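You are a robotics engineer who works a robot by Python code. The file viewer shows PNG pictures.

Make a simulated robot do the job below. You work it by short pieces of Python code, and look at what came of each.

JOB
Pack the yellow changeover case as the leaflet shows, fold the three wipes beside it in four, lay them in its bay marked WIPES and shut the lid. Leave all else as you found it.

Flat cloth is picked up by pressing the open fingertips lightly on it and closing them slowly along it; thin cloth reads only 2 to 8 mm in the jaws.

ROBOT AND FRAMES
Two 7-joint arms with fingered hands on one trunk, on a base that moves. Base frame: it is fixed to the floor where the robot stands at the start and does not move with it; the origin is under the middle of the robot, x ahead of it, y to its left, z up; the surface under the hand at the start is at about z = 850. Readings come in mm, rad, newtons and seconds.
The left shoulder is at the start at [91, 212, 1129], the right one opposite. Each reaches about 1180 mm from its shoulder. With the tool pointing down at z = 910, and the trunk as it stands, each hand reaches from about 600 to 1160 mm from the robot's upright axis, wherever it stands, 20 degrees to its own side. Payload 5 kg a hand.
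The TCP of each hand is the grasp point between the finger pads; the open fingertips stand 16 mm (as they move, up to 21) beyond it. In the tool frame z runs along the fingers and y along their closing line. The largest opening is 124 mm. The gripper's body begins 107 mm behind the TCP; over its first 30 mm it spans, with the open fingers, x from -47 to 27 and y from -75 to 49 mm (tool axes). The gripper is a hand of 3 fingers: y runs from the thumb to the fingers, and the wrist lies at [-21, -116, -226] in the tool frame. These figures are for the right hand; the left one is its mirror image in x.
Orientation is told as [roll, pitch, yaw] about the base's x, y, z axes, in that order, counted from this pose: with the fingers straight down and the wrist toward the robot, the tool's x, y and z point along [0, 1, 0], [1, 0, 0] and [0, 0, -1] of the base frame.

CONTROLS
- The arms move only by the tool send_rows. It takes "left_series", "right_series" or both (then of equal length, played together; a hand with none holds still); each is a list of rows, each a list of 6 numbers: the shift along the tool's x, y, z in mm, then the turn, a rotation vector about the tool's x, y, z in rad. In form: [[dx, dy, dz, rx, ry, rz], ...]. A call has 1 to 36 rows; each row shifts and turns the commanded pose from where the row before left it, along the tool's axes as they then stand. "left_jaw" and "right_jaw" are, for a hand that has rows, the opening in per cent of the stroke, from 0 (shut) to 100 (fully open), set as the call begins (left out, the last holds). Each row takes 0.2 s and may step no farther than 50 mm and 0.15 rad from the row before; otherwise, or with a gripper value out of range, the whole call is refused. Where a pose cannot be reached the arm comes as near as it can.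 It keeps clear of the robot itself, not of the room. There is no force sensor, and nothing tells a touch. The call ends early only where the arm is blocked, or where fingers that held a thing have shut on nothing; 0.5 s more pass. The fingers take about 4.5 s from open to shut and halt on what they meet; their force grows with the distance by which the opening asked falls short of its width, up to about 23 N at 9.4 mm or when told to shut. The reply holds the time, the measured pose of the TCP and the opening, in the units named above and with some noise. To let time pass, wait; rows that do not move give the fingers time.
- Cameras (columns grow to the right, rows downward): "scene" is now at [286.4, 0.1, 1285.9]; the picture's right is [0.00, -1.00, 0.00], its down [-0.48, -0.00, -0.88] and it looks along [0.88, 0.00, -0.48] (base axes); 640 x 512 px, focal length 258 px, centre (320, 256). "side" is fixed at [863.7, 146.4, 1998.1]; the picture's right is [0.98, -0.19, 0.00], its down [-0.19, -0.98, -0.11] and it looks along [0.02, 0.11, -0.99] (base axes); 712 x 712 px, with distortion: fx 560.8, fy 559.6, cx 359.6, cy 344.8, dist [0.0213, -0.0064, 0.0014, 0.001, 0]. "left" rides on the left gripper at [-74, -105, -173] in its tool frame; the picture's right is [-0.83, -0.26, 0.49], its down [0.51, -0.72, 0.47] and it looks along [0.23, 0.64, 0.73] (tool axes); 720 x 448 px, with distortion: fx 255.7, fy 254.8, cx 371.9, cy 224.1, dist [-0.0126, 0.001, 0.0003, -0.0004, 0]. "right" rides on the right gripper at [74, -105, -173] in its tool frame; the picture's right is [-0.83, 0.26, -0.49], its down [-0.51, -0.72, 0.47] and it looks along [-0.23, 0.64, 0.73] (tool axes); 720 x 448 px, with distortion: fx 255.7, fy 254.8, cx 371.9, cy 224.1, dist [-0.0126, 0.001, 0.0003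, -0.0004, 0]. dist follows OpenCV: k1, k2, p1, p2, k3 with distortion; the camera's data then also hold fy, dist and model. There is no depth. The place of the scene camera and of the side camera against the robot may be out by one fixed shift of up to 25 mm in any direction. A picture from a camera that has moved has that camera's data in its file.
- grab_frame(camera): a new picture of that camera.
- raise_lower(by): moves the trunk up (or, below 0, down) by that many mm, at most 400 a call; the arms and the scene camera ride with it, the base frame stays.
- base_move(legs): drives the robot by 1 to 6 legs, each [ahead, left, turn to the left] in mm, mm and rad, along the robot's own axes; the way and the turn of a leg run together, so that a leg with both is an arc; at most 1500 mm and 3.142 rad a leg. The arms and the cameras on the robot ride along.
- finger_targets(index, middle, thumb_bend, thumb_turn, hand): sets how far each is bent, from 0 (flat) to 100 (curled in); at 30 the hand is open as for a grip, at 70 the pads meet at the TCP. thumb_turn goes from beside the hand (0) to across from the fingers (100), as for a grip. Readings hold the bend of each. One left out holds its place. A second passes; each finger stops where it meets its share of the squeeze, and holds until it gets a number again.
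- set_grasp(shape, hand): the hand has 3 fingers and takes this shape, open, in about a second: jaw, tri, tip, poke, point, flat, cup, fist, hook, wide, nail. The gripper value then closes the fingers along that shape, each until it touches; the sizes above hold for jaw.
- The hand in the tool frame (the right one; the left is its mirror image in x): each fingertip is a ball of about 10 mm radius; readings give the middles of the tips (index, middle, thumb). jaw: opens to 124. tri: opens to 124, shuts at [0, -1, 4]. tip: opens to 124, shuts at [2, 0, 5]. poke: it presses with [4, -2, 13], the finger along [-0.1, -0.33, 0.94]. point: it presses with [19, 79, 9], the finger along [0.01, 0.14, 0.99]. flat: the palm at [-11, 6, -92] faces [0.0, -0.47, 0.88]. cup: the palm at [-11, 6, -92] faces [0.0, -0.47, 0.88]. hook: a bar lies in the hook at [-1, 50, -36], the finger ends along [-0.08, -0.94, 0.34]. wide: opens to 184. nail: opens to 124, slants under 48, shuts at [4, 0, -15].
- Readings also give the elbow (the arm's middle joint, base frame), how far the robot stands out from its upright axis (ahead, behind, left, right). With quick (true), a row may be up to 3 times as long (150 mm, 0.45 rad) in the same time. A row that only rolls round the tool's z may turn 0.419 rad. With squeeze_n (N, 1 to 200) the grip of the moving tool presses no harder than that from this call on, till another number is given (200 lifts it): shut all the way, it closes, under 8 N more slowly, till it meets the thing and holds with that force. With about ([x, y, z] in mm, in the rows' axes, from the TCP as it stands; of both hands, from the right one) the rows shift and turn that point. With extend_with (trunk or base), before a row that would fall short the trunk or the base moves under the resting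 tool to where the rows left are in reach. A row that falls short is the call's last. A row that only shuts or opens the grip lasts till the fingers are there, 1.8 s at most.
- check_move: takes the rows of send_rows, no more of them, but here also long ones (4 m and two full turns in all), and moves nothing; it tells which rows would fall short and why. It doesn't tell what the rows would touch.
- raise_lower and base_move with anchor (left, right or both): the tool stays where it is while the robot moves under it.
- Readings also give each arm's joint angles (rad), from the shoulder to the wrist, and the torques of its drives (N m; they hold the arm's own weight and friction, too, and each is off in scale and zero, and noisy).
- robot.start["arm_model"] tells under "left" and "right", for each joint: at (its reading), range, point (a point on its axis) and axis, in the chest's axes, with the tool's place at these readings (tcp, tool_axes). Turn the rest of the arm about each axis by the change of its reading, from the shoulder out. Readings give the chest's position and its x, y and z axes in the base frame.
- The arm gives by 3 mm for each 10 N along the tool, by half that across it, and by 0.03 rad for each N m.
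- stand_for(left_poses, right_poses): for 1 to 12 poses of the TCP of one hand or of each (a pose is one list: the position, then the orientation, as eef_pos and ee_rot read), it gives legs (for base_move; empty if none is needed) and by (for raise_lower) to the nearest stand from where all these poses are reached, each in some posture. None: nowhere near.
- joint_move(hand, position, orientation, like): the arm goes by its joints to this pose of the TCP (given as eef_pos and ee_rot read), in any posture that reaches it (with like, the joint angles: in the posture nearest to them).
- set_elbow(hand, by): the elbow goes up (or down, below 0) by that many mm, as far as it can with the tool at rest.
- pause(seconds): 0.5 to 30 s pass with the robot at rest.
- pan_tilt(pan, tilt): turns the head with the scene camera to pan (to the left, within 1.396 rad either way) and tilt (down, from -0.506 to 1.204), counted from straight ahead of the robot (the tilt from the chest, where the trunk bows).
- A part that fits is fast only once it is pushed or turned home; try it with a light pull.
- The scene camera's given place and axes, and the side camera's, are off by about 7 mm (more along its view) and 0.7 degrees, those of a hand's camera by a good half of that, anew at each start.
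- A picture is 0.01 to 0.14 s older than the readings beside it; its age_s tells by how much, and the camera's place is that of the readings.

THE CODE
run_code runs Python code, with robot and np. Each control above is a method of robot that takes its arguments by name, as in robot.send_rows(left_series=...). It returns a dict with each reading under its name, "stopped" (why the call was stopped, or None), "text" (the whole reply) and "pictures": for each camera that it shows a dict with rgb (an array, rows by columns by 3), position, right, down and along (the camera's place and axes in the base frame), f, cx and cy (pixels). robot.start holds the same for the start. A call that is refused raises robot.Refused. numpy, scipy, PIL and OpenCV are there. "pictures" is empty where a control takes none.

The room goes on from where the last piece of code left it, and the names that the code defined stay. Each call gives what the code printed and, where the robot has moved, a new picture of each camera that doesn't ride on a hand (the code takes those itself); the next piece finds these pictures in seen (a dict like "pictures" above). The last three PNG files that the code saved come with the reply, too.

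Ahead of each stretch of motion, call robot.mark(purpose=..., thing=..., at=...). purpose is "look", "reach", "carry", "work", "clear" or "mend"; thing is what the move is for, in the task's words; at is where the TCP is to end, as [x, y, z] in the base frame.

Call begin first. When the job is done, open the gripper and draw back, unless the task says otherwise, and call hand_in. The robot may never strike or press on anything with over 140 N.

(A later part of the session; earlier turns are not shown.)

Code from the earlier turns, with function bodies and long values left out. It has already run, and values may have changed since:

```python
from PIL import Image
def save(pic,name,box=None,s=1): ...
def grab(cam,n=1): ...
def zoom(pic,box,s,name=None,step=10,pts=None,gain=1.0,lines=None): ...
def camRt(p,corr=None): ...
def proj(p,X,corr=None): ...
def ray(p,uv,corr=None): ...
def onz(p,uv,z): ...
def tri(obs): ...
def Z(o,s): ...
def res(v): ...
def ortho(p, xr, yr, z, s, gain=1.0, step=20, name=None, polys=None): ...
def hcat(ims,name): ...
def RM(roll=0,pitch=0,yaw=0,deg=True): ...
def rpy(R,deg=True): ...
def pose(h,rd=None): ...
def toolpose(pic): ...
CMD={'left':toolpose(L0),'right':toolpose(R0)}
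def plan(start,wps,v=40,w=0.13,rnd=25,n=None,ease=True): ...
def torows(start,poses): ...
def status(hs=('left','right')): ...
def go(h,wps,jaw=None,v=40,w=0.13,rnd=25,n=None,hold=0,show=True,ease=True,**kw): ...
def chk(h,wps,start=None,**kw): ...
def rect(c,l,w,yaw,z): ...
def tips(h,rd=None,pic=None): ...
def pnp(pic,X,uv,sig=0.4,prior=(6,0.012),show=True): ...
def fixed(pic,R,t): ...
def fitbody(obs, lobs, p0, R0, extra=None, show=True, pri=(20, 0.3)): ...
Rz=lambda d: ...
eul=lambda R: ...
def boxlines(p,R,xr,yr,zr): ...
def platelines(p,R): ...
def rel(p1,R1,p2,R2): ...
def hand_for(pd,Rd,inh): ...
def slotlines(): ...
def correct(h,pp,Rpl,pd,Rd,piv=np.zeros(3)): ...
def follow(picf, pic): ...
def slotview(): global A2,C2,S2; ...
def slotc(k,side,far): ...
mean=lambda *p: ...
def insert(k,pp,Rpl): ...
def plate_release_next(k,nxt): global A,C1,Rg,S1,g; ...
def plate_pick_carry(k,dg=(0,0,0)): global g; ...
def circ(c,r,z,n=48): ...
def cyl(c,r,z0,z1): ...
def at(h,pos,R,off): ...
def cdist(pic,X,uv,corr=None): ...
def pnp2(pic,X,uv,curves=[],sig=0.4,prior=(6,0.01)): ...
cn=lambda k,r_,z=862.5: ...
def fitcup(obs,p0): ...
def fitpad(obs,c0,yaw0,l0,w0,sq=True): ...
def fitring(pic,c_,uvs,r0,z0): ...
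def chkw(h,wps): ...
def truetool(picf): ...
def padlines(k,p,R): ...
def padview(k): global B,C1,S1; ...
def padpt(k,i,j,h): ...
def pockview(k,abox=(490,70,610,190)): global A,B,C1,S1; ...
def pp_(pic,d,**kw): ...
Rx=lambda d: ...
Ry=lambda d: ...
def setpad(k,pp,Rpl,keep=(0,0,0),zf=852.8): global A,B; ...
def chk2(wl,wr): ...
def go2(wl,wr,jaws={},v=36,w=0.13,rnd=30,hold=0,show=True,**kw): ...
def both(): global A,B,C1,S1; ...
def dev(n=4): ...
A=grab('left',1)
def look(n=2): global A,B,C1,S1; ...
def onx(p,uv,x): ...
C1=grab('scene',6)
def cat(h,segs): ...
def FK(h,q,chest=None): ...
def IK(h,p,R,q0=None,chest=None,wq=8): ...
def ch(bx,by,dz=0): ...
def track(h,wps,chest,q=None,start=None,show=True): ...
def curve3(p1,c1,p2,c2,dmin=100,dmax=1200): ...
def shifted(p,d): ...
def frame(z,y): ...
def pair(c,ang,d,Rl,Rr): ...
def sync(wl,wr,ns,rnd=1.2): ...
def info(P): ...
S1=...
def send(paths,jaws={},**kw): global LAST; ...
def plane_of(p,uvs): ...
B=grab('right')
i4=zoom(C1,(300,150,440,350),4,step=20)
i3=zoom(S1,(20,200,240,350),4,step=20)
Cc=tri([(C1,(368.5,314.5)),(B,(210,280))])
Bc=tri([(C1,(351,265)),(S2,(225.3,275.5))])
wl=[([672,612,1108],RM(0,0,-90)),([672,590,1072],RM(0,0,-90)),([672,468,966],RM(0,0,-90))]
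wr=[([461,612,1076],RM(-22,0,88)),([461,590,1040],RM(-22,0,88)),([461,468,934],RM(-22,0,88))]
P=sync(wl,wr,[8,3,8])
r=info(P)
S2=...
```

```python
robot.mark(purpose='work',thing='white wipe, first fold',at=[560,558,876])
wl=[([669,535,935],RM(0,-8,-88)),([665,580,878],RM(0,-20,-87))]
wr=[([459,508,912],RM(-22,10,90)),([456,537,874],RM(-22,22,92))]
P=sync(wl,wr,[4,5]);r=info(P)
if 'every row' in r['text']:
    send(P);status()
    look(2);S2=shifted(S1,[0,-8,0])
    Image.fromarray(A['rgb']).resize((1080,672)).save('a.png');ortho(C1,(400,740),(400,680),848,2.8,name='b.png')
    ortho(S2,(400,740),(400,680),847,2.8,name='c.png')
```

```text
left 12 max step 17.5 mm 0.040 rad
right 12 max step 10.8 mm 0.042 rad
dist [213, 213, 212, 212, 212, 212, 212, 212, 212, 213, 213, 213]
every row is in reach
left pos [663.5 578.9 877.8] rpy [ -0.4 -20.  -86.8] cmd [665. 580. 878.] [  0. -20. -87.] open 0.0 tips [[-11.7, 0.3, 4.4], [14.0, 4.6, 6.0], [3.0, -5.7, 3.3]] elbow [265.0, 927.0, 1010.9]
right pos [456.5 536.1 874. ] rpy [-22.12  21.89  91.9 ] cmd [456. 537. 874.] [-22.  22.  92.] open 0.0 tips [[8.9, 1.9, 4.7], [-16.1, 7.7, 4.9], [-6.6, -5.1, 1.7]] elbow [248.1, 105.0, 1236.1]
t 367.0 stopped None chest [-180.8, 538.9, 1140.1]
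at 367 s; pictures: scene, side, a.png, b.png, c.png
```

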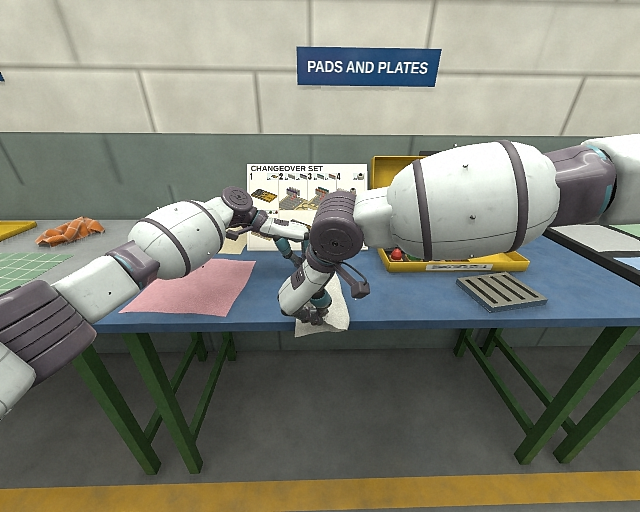

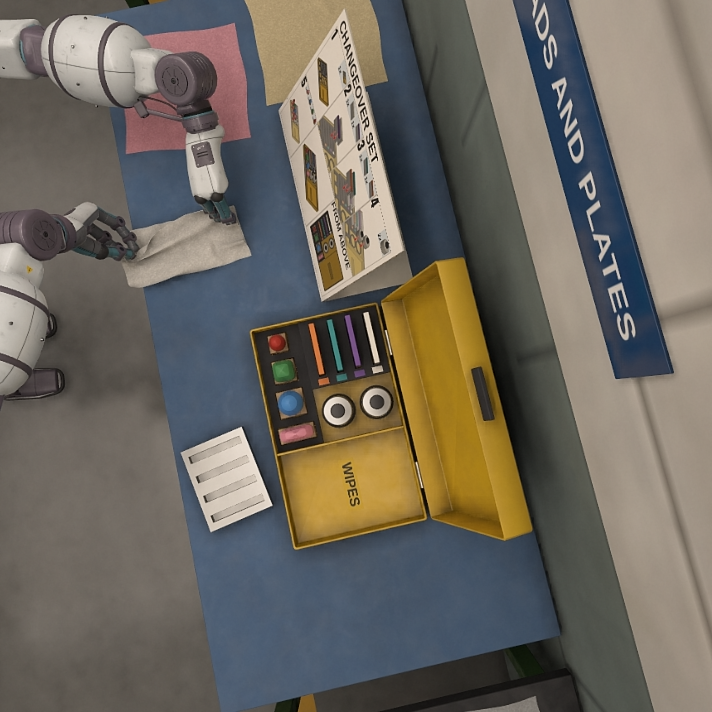

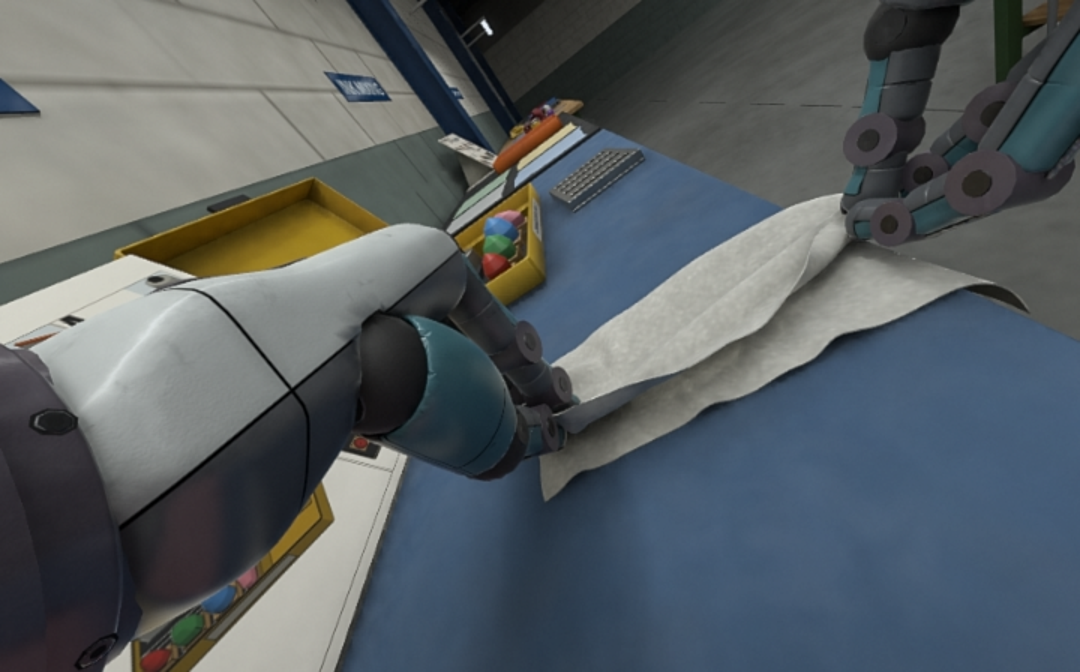

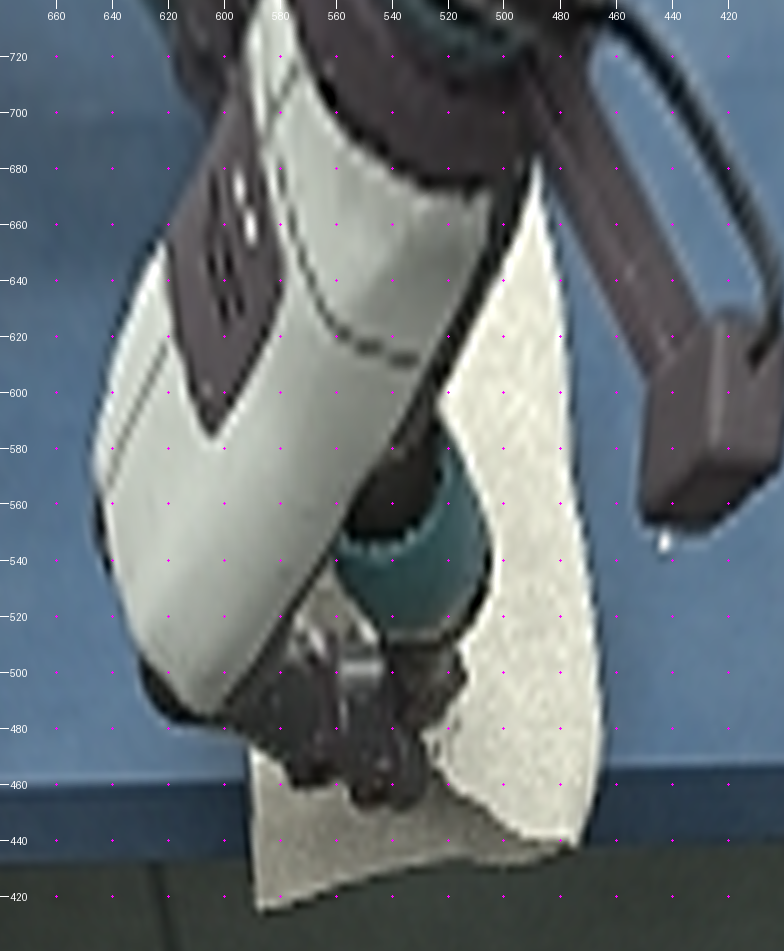

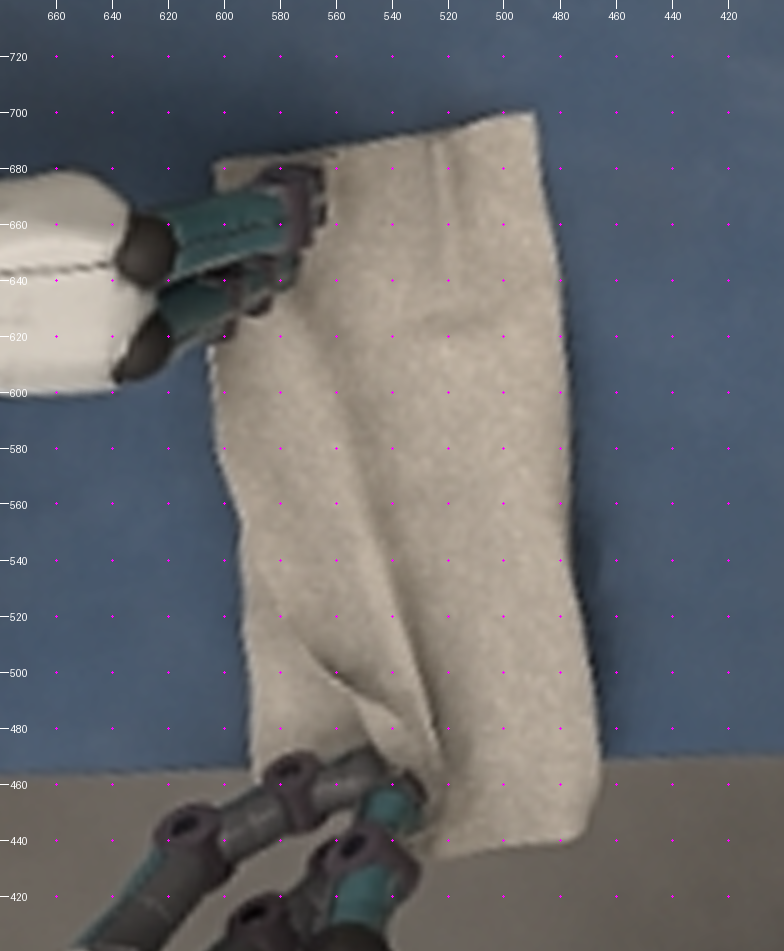

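```python
RgL=RM(0,-80,-22);RgR=RM(0,-80,22)
PgL=np.array([450,570,855.]);PgR=np.array([452,486,855.])
wl0=[([664,592,886],RM(0,-20,-87)),([660,604,915],RM(0,-18,-80))]
wr0=[([456,570,877],RM(-22,22,92)),([452,580,915],RM(-18,15,85))]
wl=[([560,650,950],RM(0,-22,-45)),([440,620,925],RM(0,-45,-30)),(PgL-RgL[:,2]*50,RgL)]
wr=[([440,500,945],RM(-5,-12,48)),([425,460,920],RM(0,-45,28)),(PgR-RgR[:,2]*50,RgR)]
P=sync(wl0+wl+[(PgL,RgL)],wr0+wr+[(PgR,RgR)],[3,2,7,6,6,3]);r=info(P)
track('left',wl0+wl+[(PgL,RgL)],None);track('right',wr0+wr+[(PgR,RgR)],None)
```

```text
left 30 max step 21.0 mm 0.104 rad
right 30 max step 16.0 mm 0.118 rad
dist [213, 212, 210, 209, 209, 207, 202, 194, 189, 185, 184, 185, 187, 185, 179, 172, 166, 163, 160, 157, 151, 144, 138, 131, 125, 116, 105, 93, 86, 84]
every row is in reach
left [664 592 886] err 0.0 q [1.87, 0.46, -1.09, 0.99, 2.05, -1.25, -1.18] elbow [ 263.  935. 1015.] wrist [ 676.  779. 1058.]
left [660 604 915] err 0.0 q [1.89, 0.53, -1.11, 1.13, 1.99, -1.15, -0.99] elbow [ 251.  967. 1028.] wrist [ 650.  785. 1094.]
left [560 650 950] err 0.0 q [1.83, 0.93, -1.17, 1.87, 1.29, -0.73, 0.14] elbow [ 135. 1114. 1040.] wrist [ 439.  801. 1116.]
left [440 620 925] err 0.0 q [1.16, 0.94, -0.75, 2.34, 0.17, -0.71, 0.91] elbow [  17. 1123.  887.] wrist [ 242.  759. 1003.]
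left [404. 588. 864.] err 0.0 q [0.41, 0.15, -0.22, 2.17, -0.66, 0.12, 0.81] elbow [-219.  815.  657.] wrist [188. 699. 789.]
left [450. 570. 855.] err 0.0 q [0.5, 0.11, -0.24, 2.07, -0.67, 0.13, 0.8] elbow [-175.  795.  651.] wrist [233. 680. 780.]
right [456 570 877] err 0.0 q [2.45, 0.49, -1.93, 1.9, 1.47, -0.94, -0.33] elbow [ 262.  135. 1239.] wrist [ 392.  542. 1122.]
right [452 580 915] err 0.0 q [2.46, 0.52, -1.87, 1.89, 1.55, -0.93, -0.22] elbow [ 253.  120. 1246.] wrist [ 398.  530. 1158.]
right [440 500 945] err 0.0 q [2.36, 0.9, -1.77, 2.15, 1.09, -0.75, 0.65] elbow [ 158.  -25. 1185.] wrist [ 334.  380. 1142.]
right [425 460 920] err 0.0 q [1.73, 1.11, -1.45, 2.39, -0.18, -0.79, 1.5] elbow [  62.  -84. 1029.] wrist [222. 328. 998.]
right [406. 468. 864.] err 0.0 q [1.29, 0.96, -1.45, 2.18, -1.43, -1.09, 2.11] elbow [ 37. -44. 899.] wrist [190. 357. 789.]
right [452. 486. 855.] err 0.0 q [1.33, 0.88, -1.43, 2.07, -1.41, -1.05, 2.14] elbow [ 64. -19. 887.] wrist [236. 375. 780.]
at 367 s; pictures: scene, side
```

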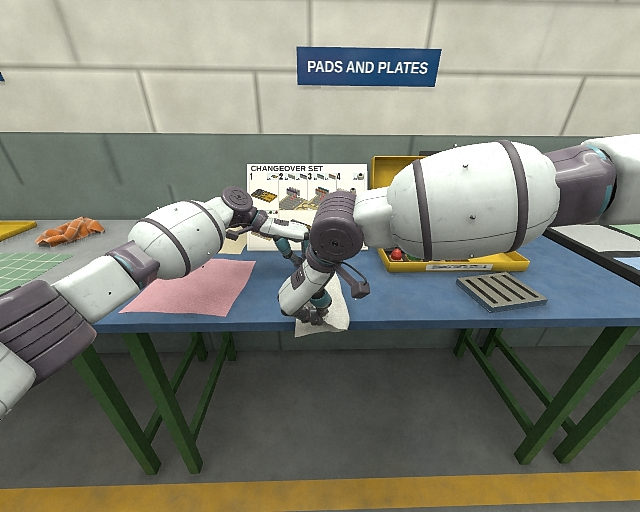

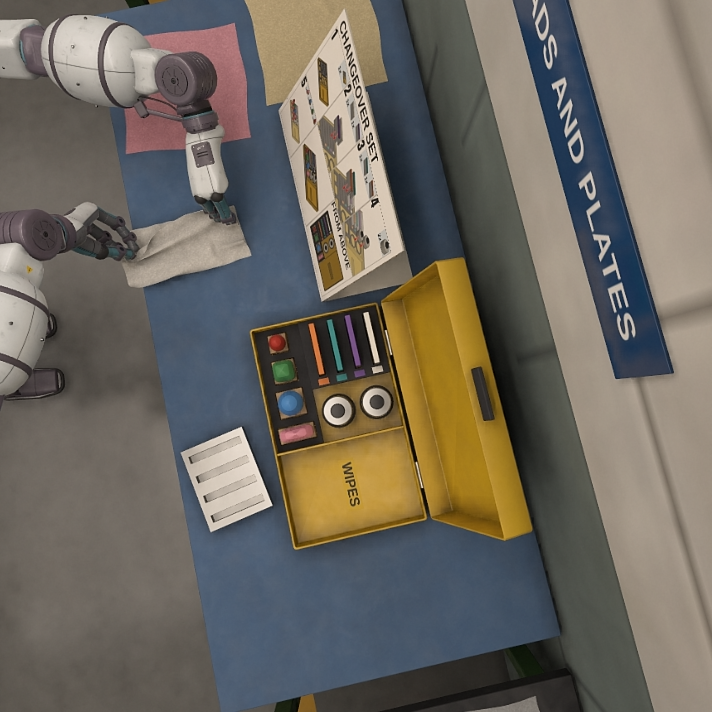

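```python
robot.mark(purpose='clear',thing='white wipe',at=[500,575,948])
P=sync(wl0+wl[:1],wr0+wr[:1],[3,2,7])
for h in P: P[h]=[CMD[h]]*4+P[h]
send(P,{'left':24,'right':24});status()
look(2);S2=shifted(S1,[0,-8,0])
i1=ortho(C1,(400,740),(420,660),848,2.8);i2=ortho(S2,(400,740),(420,660),847,2.8);hcat([i1,i2],'c.png')
zoom(A,(380,150,720,448),3,'a.png',step=20);zoom(B,(170,150,480,448),3,'b.png',step=20)
```

```text
left pos [559.1 649.7 949.3] rpy [ -0.29 -21.89 -44.92] cmd [560. 650. 950.] [  0. -22. -45.] open 31.9 tips [[-8.6, 24.0, 4.7], [15.8, 25.1, 5.1], [-0.4, -25.9, 3.7]] elbow [135.9, 1118.1, 1056.8]
right pos [439.9 500.3 945.5] rpy [ -5.1  -12.09  48.13] cmd [440. 500. 945.] [ -5. -12.  48.] open 29.3 tips [[7.9, 23.9, 5.1], [-15.8, 24.5, 5.4], [1.4, -26.3, 3.0]] elbow [157.0, -24.0, 1190.9]
t 372.1 stopped None chest [-180.5, 539.1, 1138.7]
at 372 s; pictures: scene, side, c.png, a.png, b.png
```

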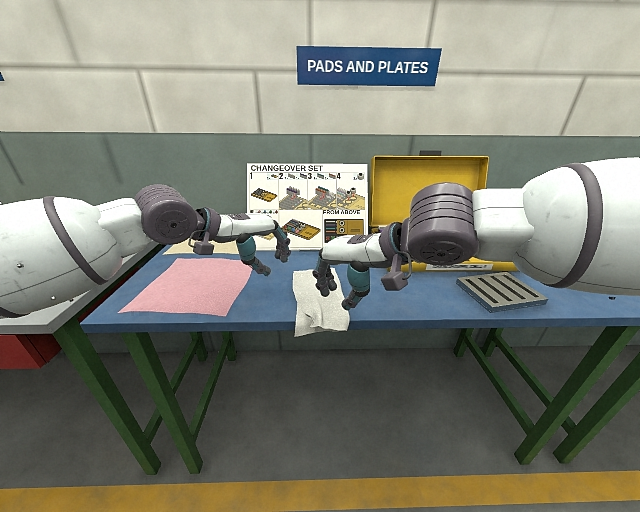

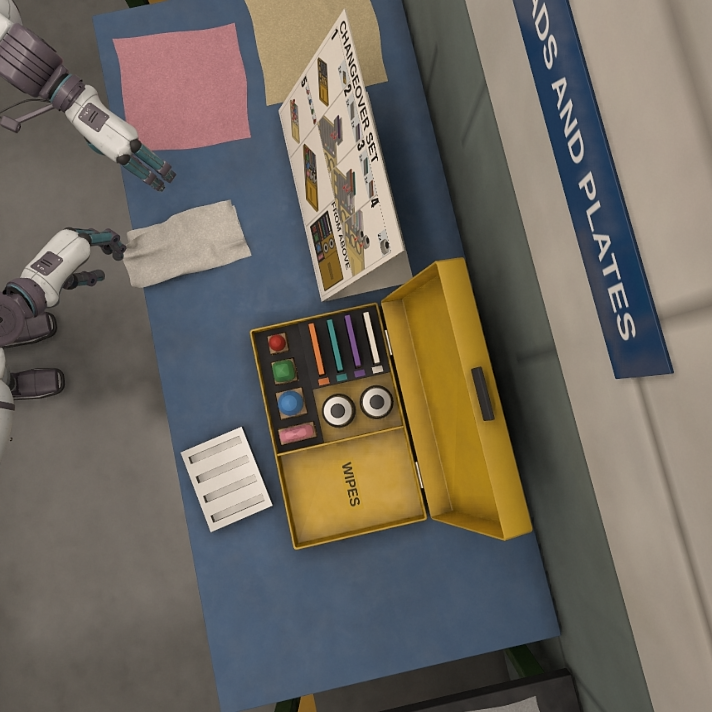

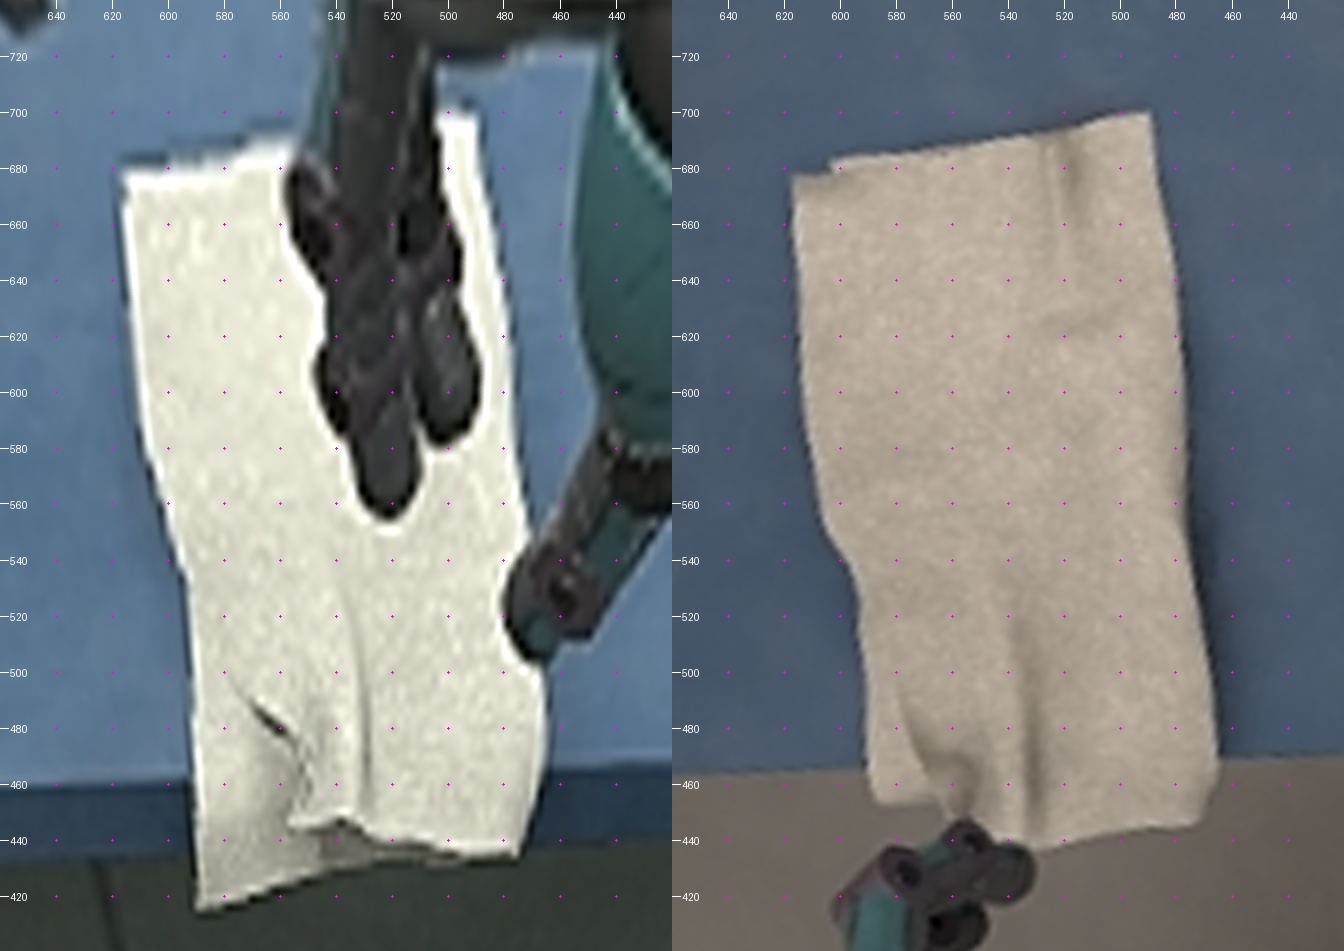

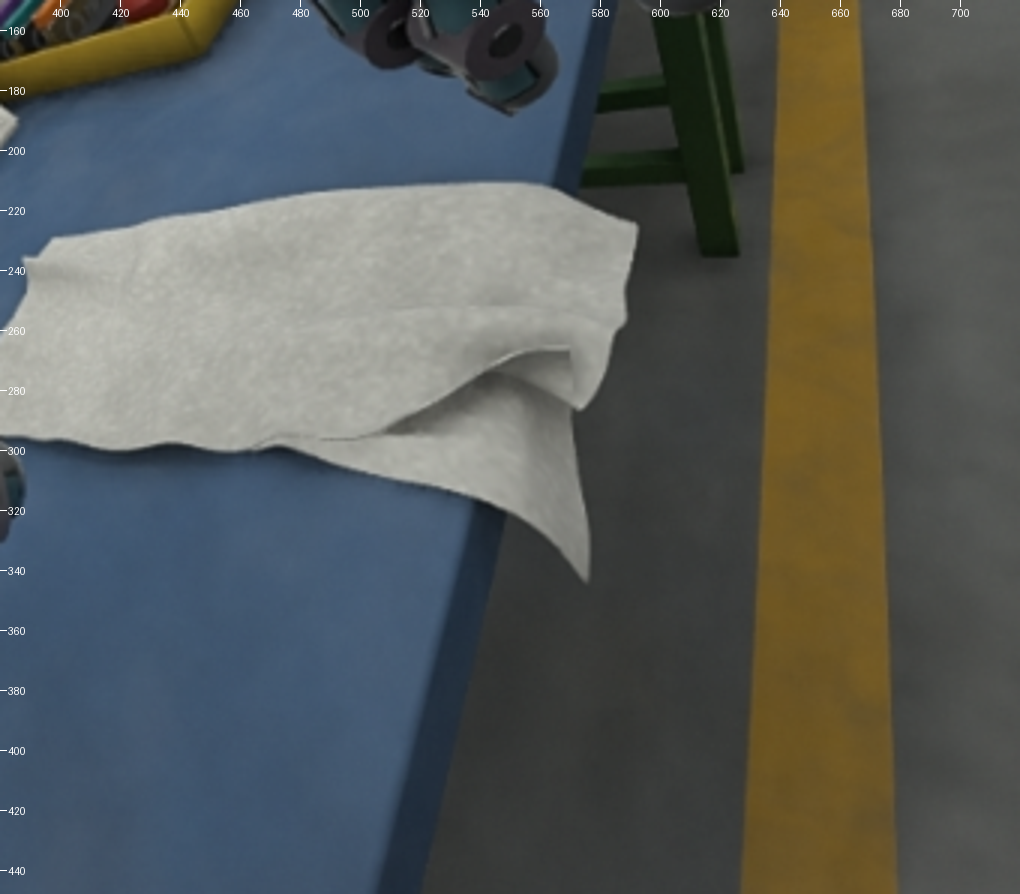

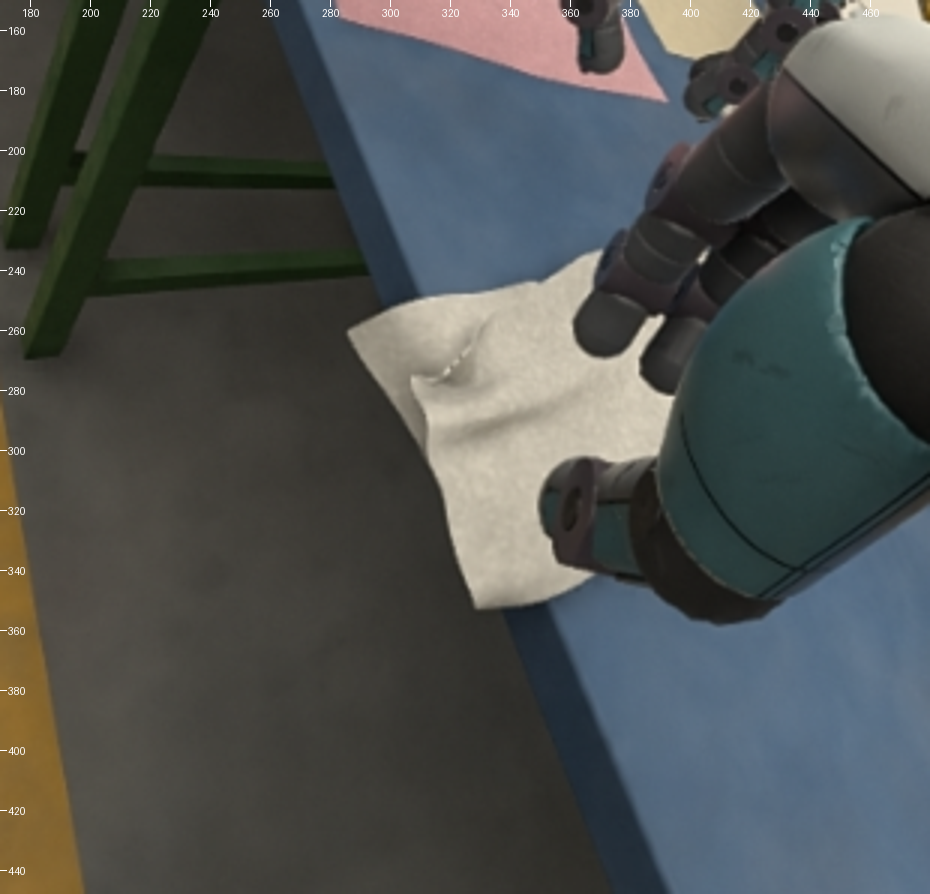

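```python
Aold,Bold,S2old=A,B,S2
robot.mark(purpose='reach',thing='white wipe, short end for the second fold',at=[452,522,855])
PgL=np.array([455,555,848.]);PgR=np.array([452,488,852.])
wl=[([440,620,920],RM(0,-45,-30)),(PgL-RgL[:,2]*52,RgL)]
wr=[([425,460,915],RM(0,-45,28)),(PgR-RgR[:,2]*52,RgR)]
P=sync(wl+[(PgL,RgL)],wr+[(PgR,RgR)],[5,6,3]);r=info(P)
if 'every row' in r['text']:
    send(sync(wl,wr,[5,6]),{'left':55,'right':45});status()
    look(3);S2=shifted(S1,[0,-8,0])
    zoom(A,(330,220,520,370),5,'a.png',step=10,gain=1.3);zoom(B,(220,220,410,370),5,'b.png',step=10,gain=1.3)
    zoom(S1,(90,210,170,310),8,'c.png',step=10,gain=1.2)
```

```text
left 17 max step 24.1 mm 0.104 rad
right 17 max step 15.4 mm 0.126 rad
dist [190, 183, 175, 168, 163, 159, 154, 146, 137, 128, 120, 110, 100, 88, 77, 69, 67]
every row is in reach
left pos [406.1 573.5 857.8] rpy [ -1.49 -79.93 -20.63] cmd [407.52 574.18 857.03] [  0. -80. -22.] open 66.0 tips [[-8.9, 43.6, 5.3], [15.6, 44.8, 5.0], [0.5, -44.8, 2.8]] elbow [-142.0, 967.1, 701.0]
right pos [404.1 468.4 861. ] rpy [ -0.69 -80.16  22.69] cmd [404.52 468.82 861.03] [  0. -80.  22.] open 53.2 tips [[9.2, 37.7, 4.8], [-16.0, 36.3, 4.6], [0.7, -38.9, 2.6]] elbow [36.0, -43.1, 898.2]
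t 375.4 stopped None chest [-181.2, 538.6, 1140.2]
at 375 s; pictures: scene, side, a.png, b.png, c.png
```

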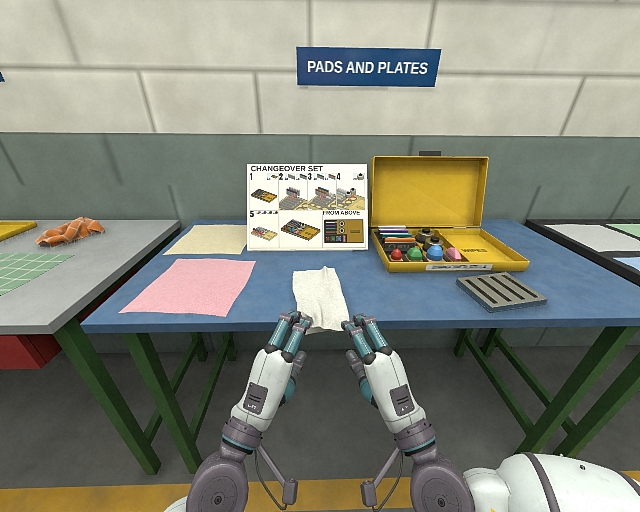

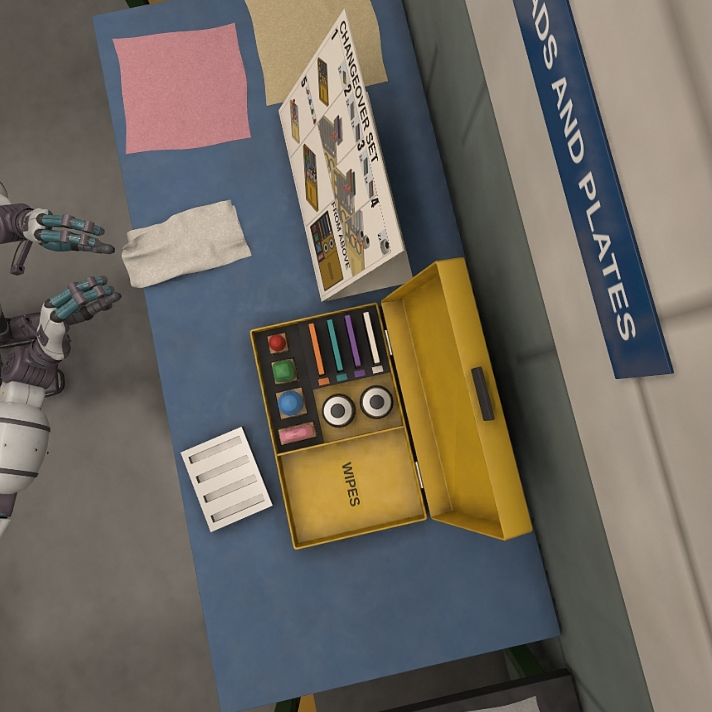

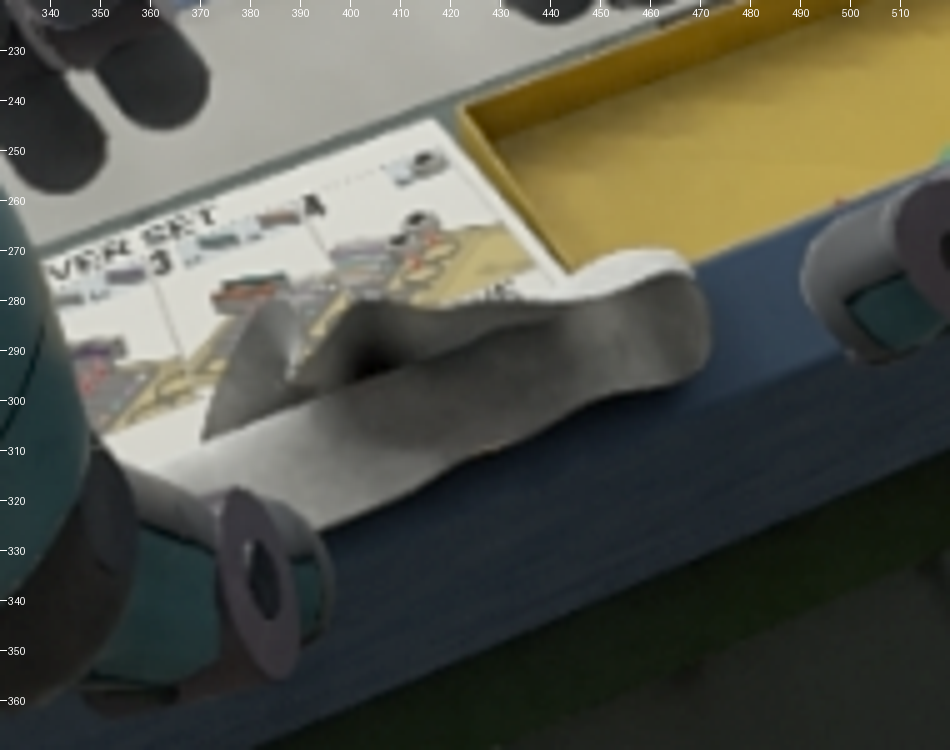

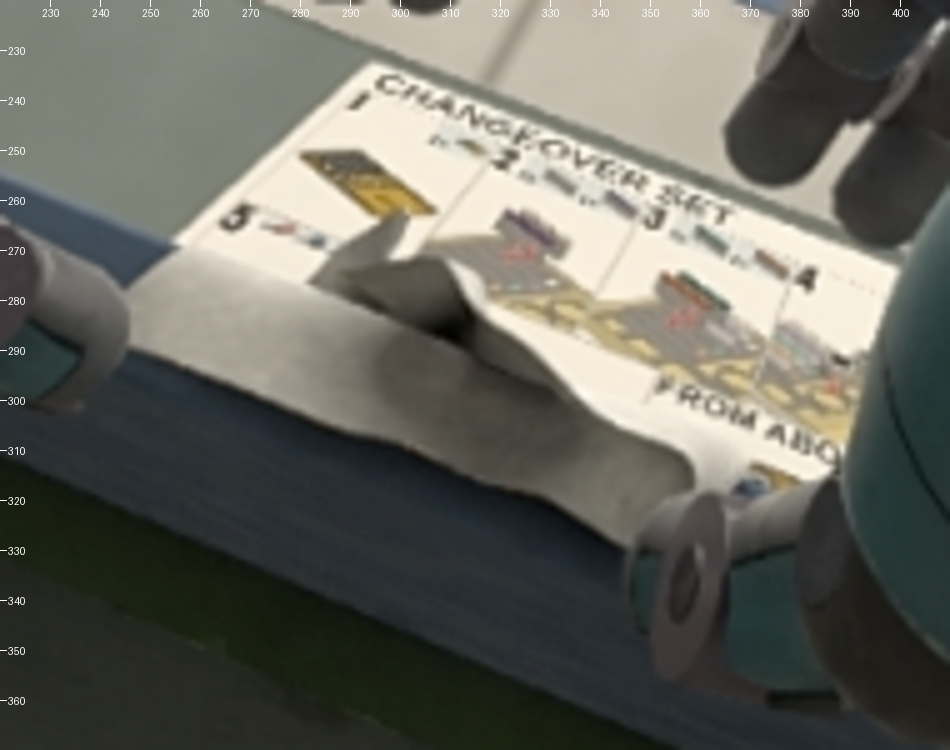

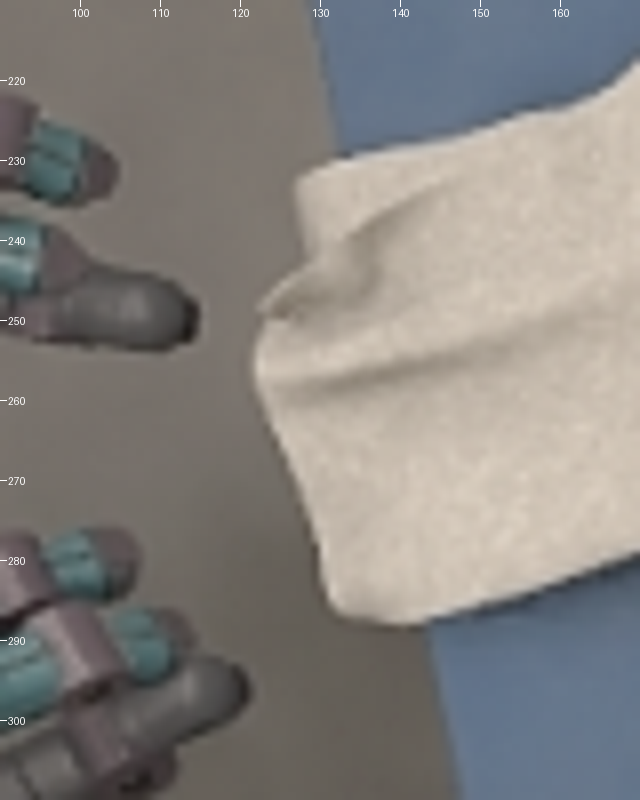

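```python
print('bottom layer (B)');print(curve3(Bold,[(287,262),(295,274),(303,286),(311,299),(317,315),(322,335),(328,351)],B,[(225,282),(247,290),(290,305),(305,310),(320,318),(335,323),(345,329),(355,328),(359,318)],150,400))
print('bottom layer (A)');print(curve3(Aold,[(576,343),(576,330),(573,305),(571,290)],A,[(340,349),(394,326),(420,313),(445,301),(465,297)],120,400))
print('top layer');print(curve3(Aold,[(574,286),(582,274),(588,258),(590,240),(592,226)],A,[(388,296),(395,288),(403,280),(420,282),(443,281),(464,275),(471,283)],120,400))
print('dog ear',tri([(Aold,(570,266.5)),(A,(386,279))]))
n1,c1=plane_of(Aold,[(582,158),(566,205),(537,320),(505,446)]);n2,c2=plane_of(A,[(470,273),(490,264.5),(510,256)])
for y in (490,560): print('edge L',np.linalg.solve(np.array([n1,n2,[0,1,0]]),[c1,c2,y]))
n1,c1=plane_of(Bold,[(269,150),(309,248),(353,352),(393,447)]);n2,c2=plane_of(B,[(221,254.5),(240,263),(255,269)])
for y in (490,560): print('edge R',np.linalg.solve(np.array([n1,n2,[0,1,0]]),[c1,c2,y]))
print('slab bottom',onx(A,(468,300),468),onx(A,(497,289),468))
```

```text
bottom layer (B)
[[445.55 589.28 825.63   0.17]
 [449.64 571.33 827.13   0.09]
 [453.57 553.91 828.63   0.15]
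 [456.94 535.87 830.04   0.09]
 [457.19 516.11 830.19   0.08]
 [454.91 493.79 829.75   0.07]
 [454.81 476.12 830.44   0.12]]
bottom layer (A)
[[449.06 598.18 819.43   0.1 ]
 [450.69 586.99 819.68   0.12]
 [456.01 564.51 820.94   0.14]
 [459.5  550.05 822.42   0.08]]
top layer
[[451.49 561.89 847.18   0.57]
 [446.92 551.64 851.33   0.06]
 [445.68 532.3  849.28   0.03]
 [449.13 502.66 840.11   0.04]
 [449.91 483.63 839.84   1.93]]
dog ear [452.36 556.04 864.76]
edge L [473.12 490.   843.  ]
edge L [472.34 560.   841.81]
edge R [469.18 490.   849.54]
edge R [466.38 560.   850.41]
slab bottom [468.   488.12 818.51] [468.   456.09 817.53]
at 375 s; pictures: none, as the robot has not moved
```

```python
def ball(p,X,r=10):
    t=np.array(p['position']);d=X-t;d/=np.linalg.norm(d);a=np.cross(d,[0,0,1.]) if abs(d[2])<.9 else np.cross(d,[1.,0,0]);a/=np.linalg.norm(a);b=np.cross(d,a)
    th=np.linspace(0,2*np.pi,30);return proj(p,X+r*(np.cos(th)[:,None]*a+np.sin(th)[:,None]*b))
TL=tips('left',pic=A);TR=tips('right',pic=B);print(TL,TR)
al=np.vstack([TL,TR])
i1=zoom(A,(320,190,560,370),3.5,step=20,gain=1.4,lines=[ball(A,x) for x in al]);i2=zoom(B,(180,190,420,370),3.5,step=20,gain=1.4,lines=[ball(B,x) for x in al]);hcat([i1,i2],'a.png')
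zoom(S1,(80,215,160,315),8,'c.png',step=10,gain=1.2,lines=[ball(S2,x) for x in al]+[proj(S2,np.array([[469.2,470,849],[466,600,849]]))])
```

```text
[[415.26 559.99 898.43]
 [424.43 582.71 899.63]
 [402.09 575.37 811.83]] [[411.46 480.67 897.01]
 [420.51 457.15 895.65]
 [400.52 467.11 821.9 ]]
at 375 s; pictures: a.png, c.png
```

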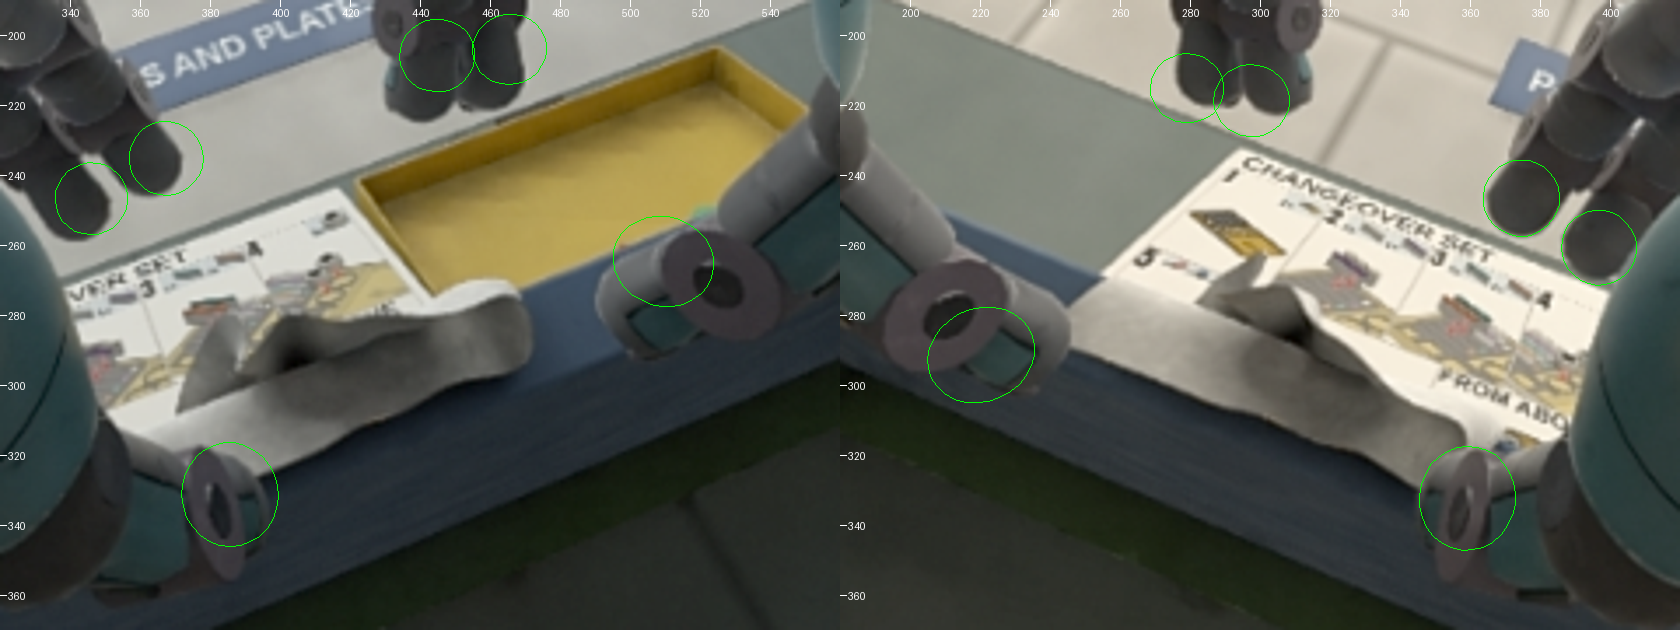

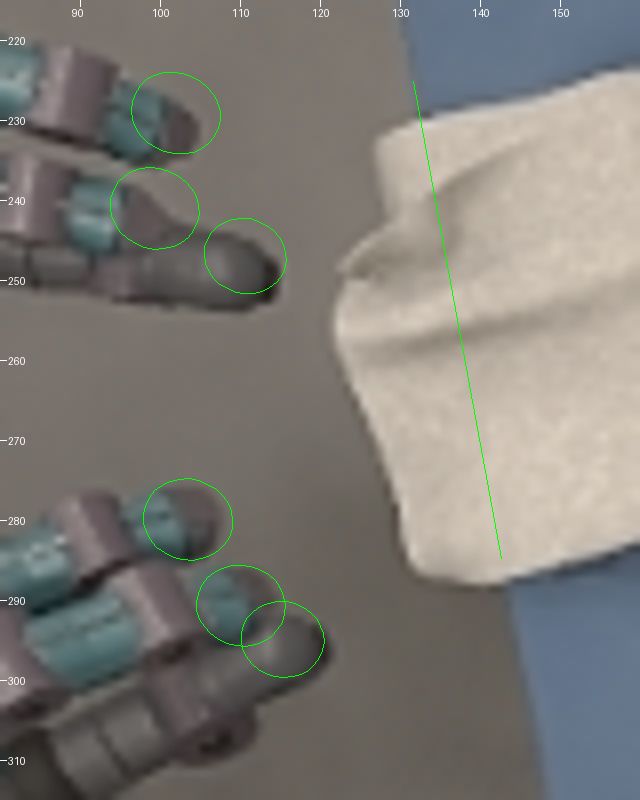

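```python
robot.mark(purpose='reach',thing='white wipe, short end for the second fold',at=[453,522,853])
P=sync([([435,566,848],RgL),([463,558,848],RgL)],[([432,478,851],RgR),([461,487,851],RgR)],[2,3],rnd=0.8)
send(P)
A=grab('left');B=grab('right');print(toolpose(A)[0],toolpose(B)[0])
i1=zoom(A,(320,220,500,360),4.4,step=20,gain=1.4);i2=zoom(B,(240,220,420,360),4.4,step=20,gain=1.4);hcat([i1,i2],'a.png')
L=cat('left',[(None,3),([([451,558,850],RgL)],5),([([454,558,850],RgL)],3),(None,2)])
Rr_=cat('right',[(None,3),([([449.5,487,855],RgR)],4),([([453,487,857],RgR)],3),(None,3)])
send({'left':L,'right':Rr_},{'left':0,'right':0});status()
look(1)
i1=zoom(A,(320,220,500,360),4.4,step=20,gain=1.4);i2=zoom(B,(240,220,420,360),4.4,step=20,gain=1.4);hcat([i1,i2],'b.png')
zoom(S1,(90,210,170,310),8,'c.png',step=10,gain=1.2)
```

```text
[462.7  557.67 847.94] [461.95 485.99 850.53]
left pos [450.5 557.5 851.7] rpy [ -1.2  -79.98 -20.91] cmd [454. 558. 850.] [  0. -80. -22.] open 0.0 tips [[-8.2, -3.7, 3.1], [16.1, 1.8, 6.4], [4.7, -15.8, 3.1]] elbow [-100.0, 948.0, 695.9]
right pos [452.  487.  856.9] rpy [ -0.29 -80.1   22.52] cmd [453. 487. 857.] [  0. -80.  22.] open 0.0 tips [[6.1, -4.4, 2.3], [-15.8, 2.5, 4.1], [-3.1, -16.5, 3.0]] elbow [62.9, -18.0, 885.0]
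t 383.1 stopped None chest [-181.7, 539.0, 1140.4]
at 386 s; pictures: scene, side, a.png, b.png, c.png
```

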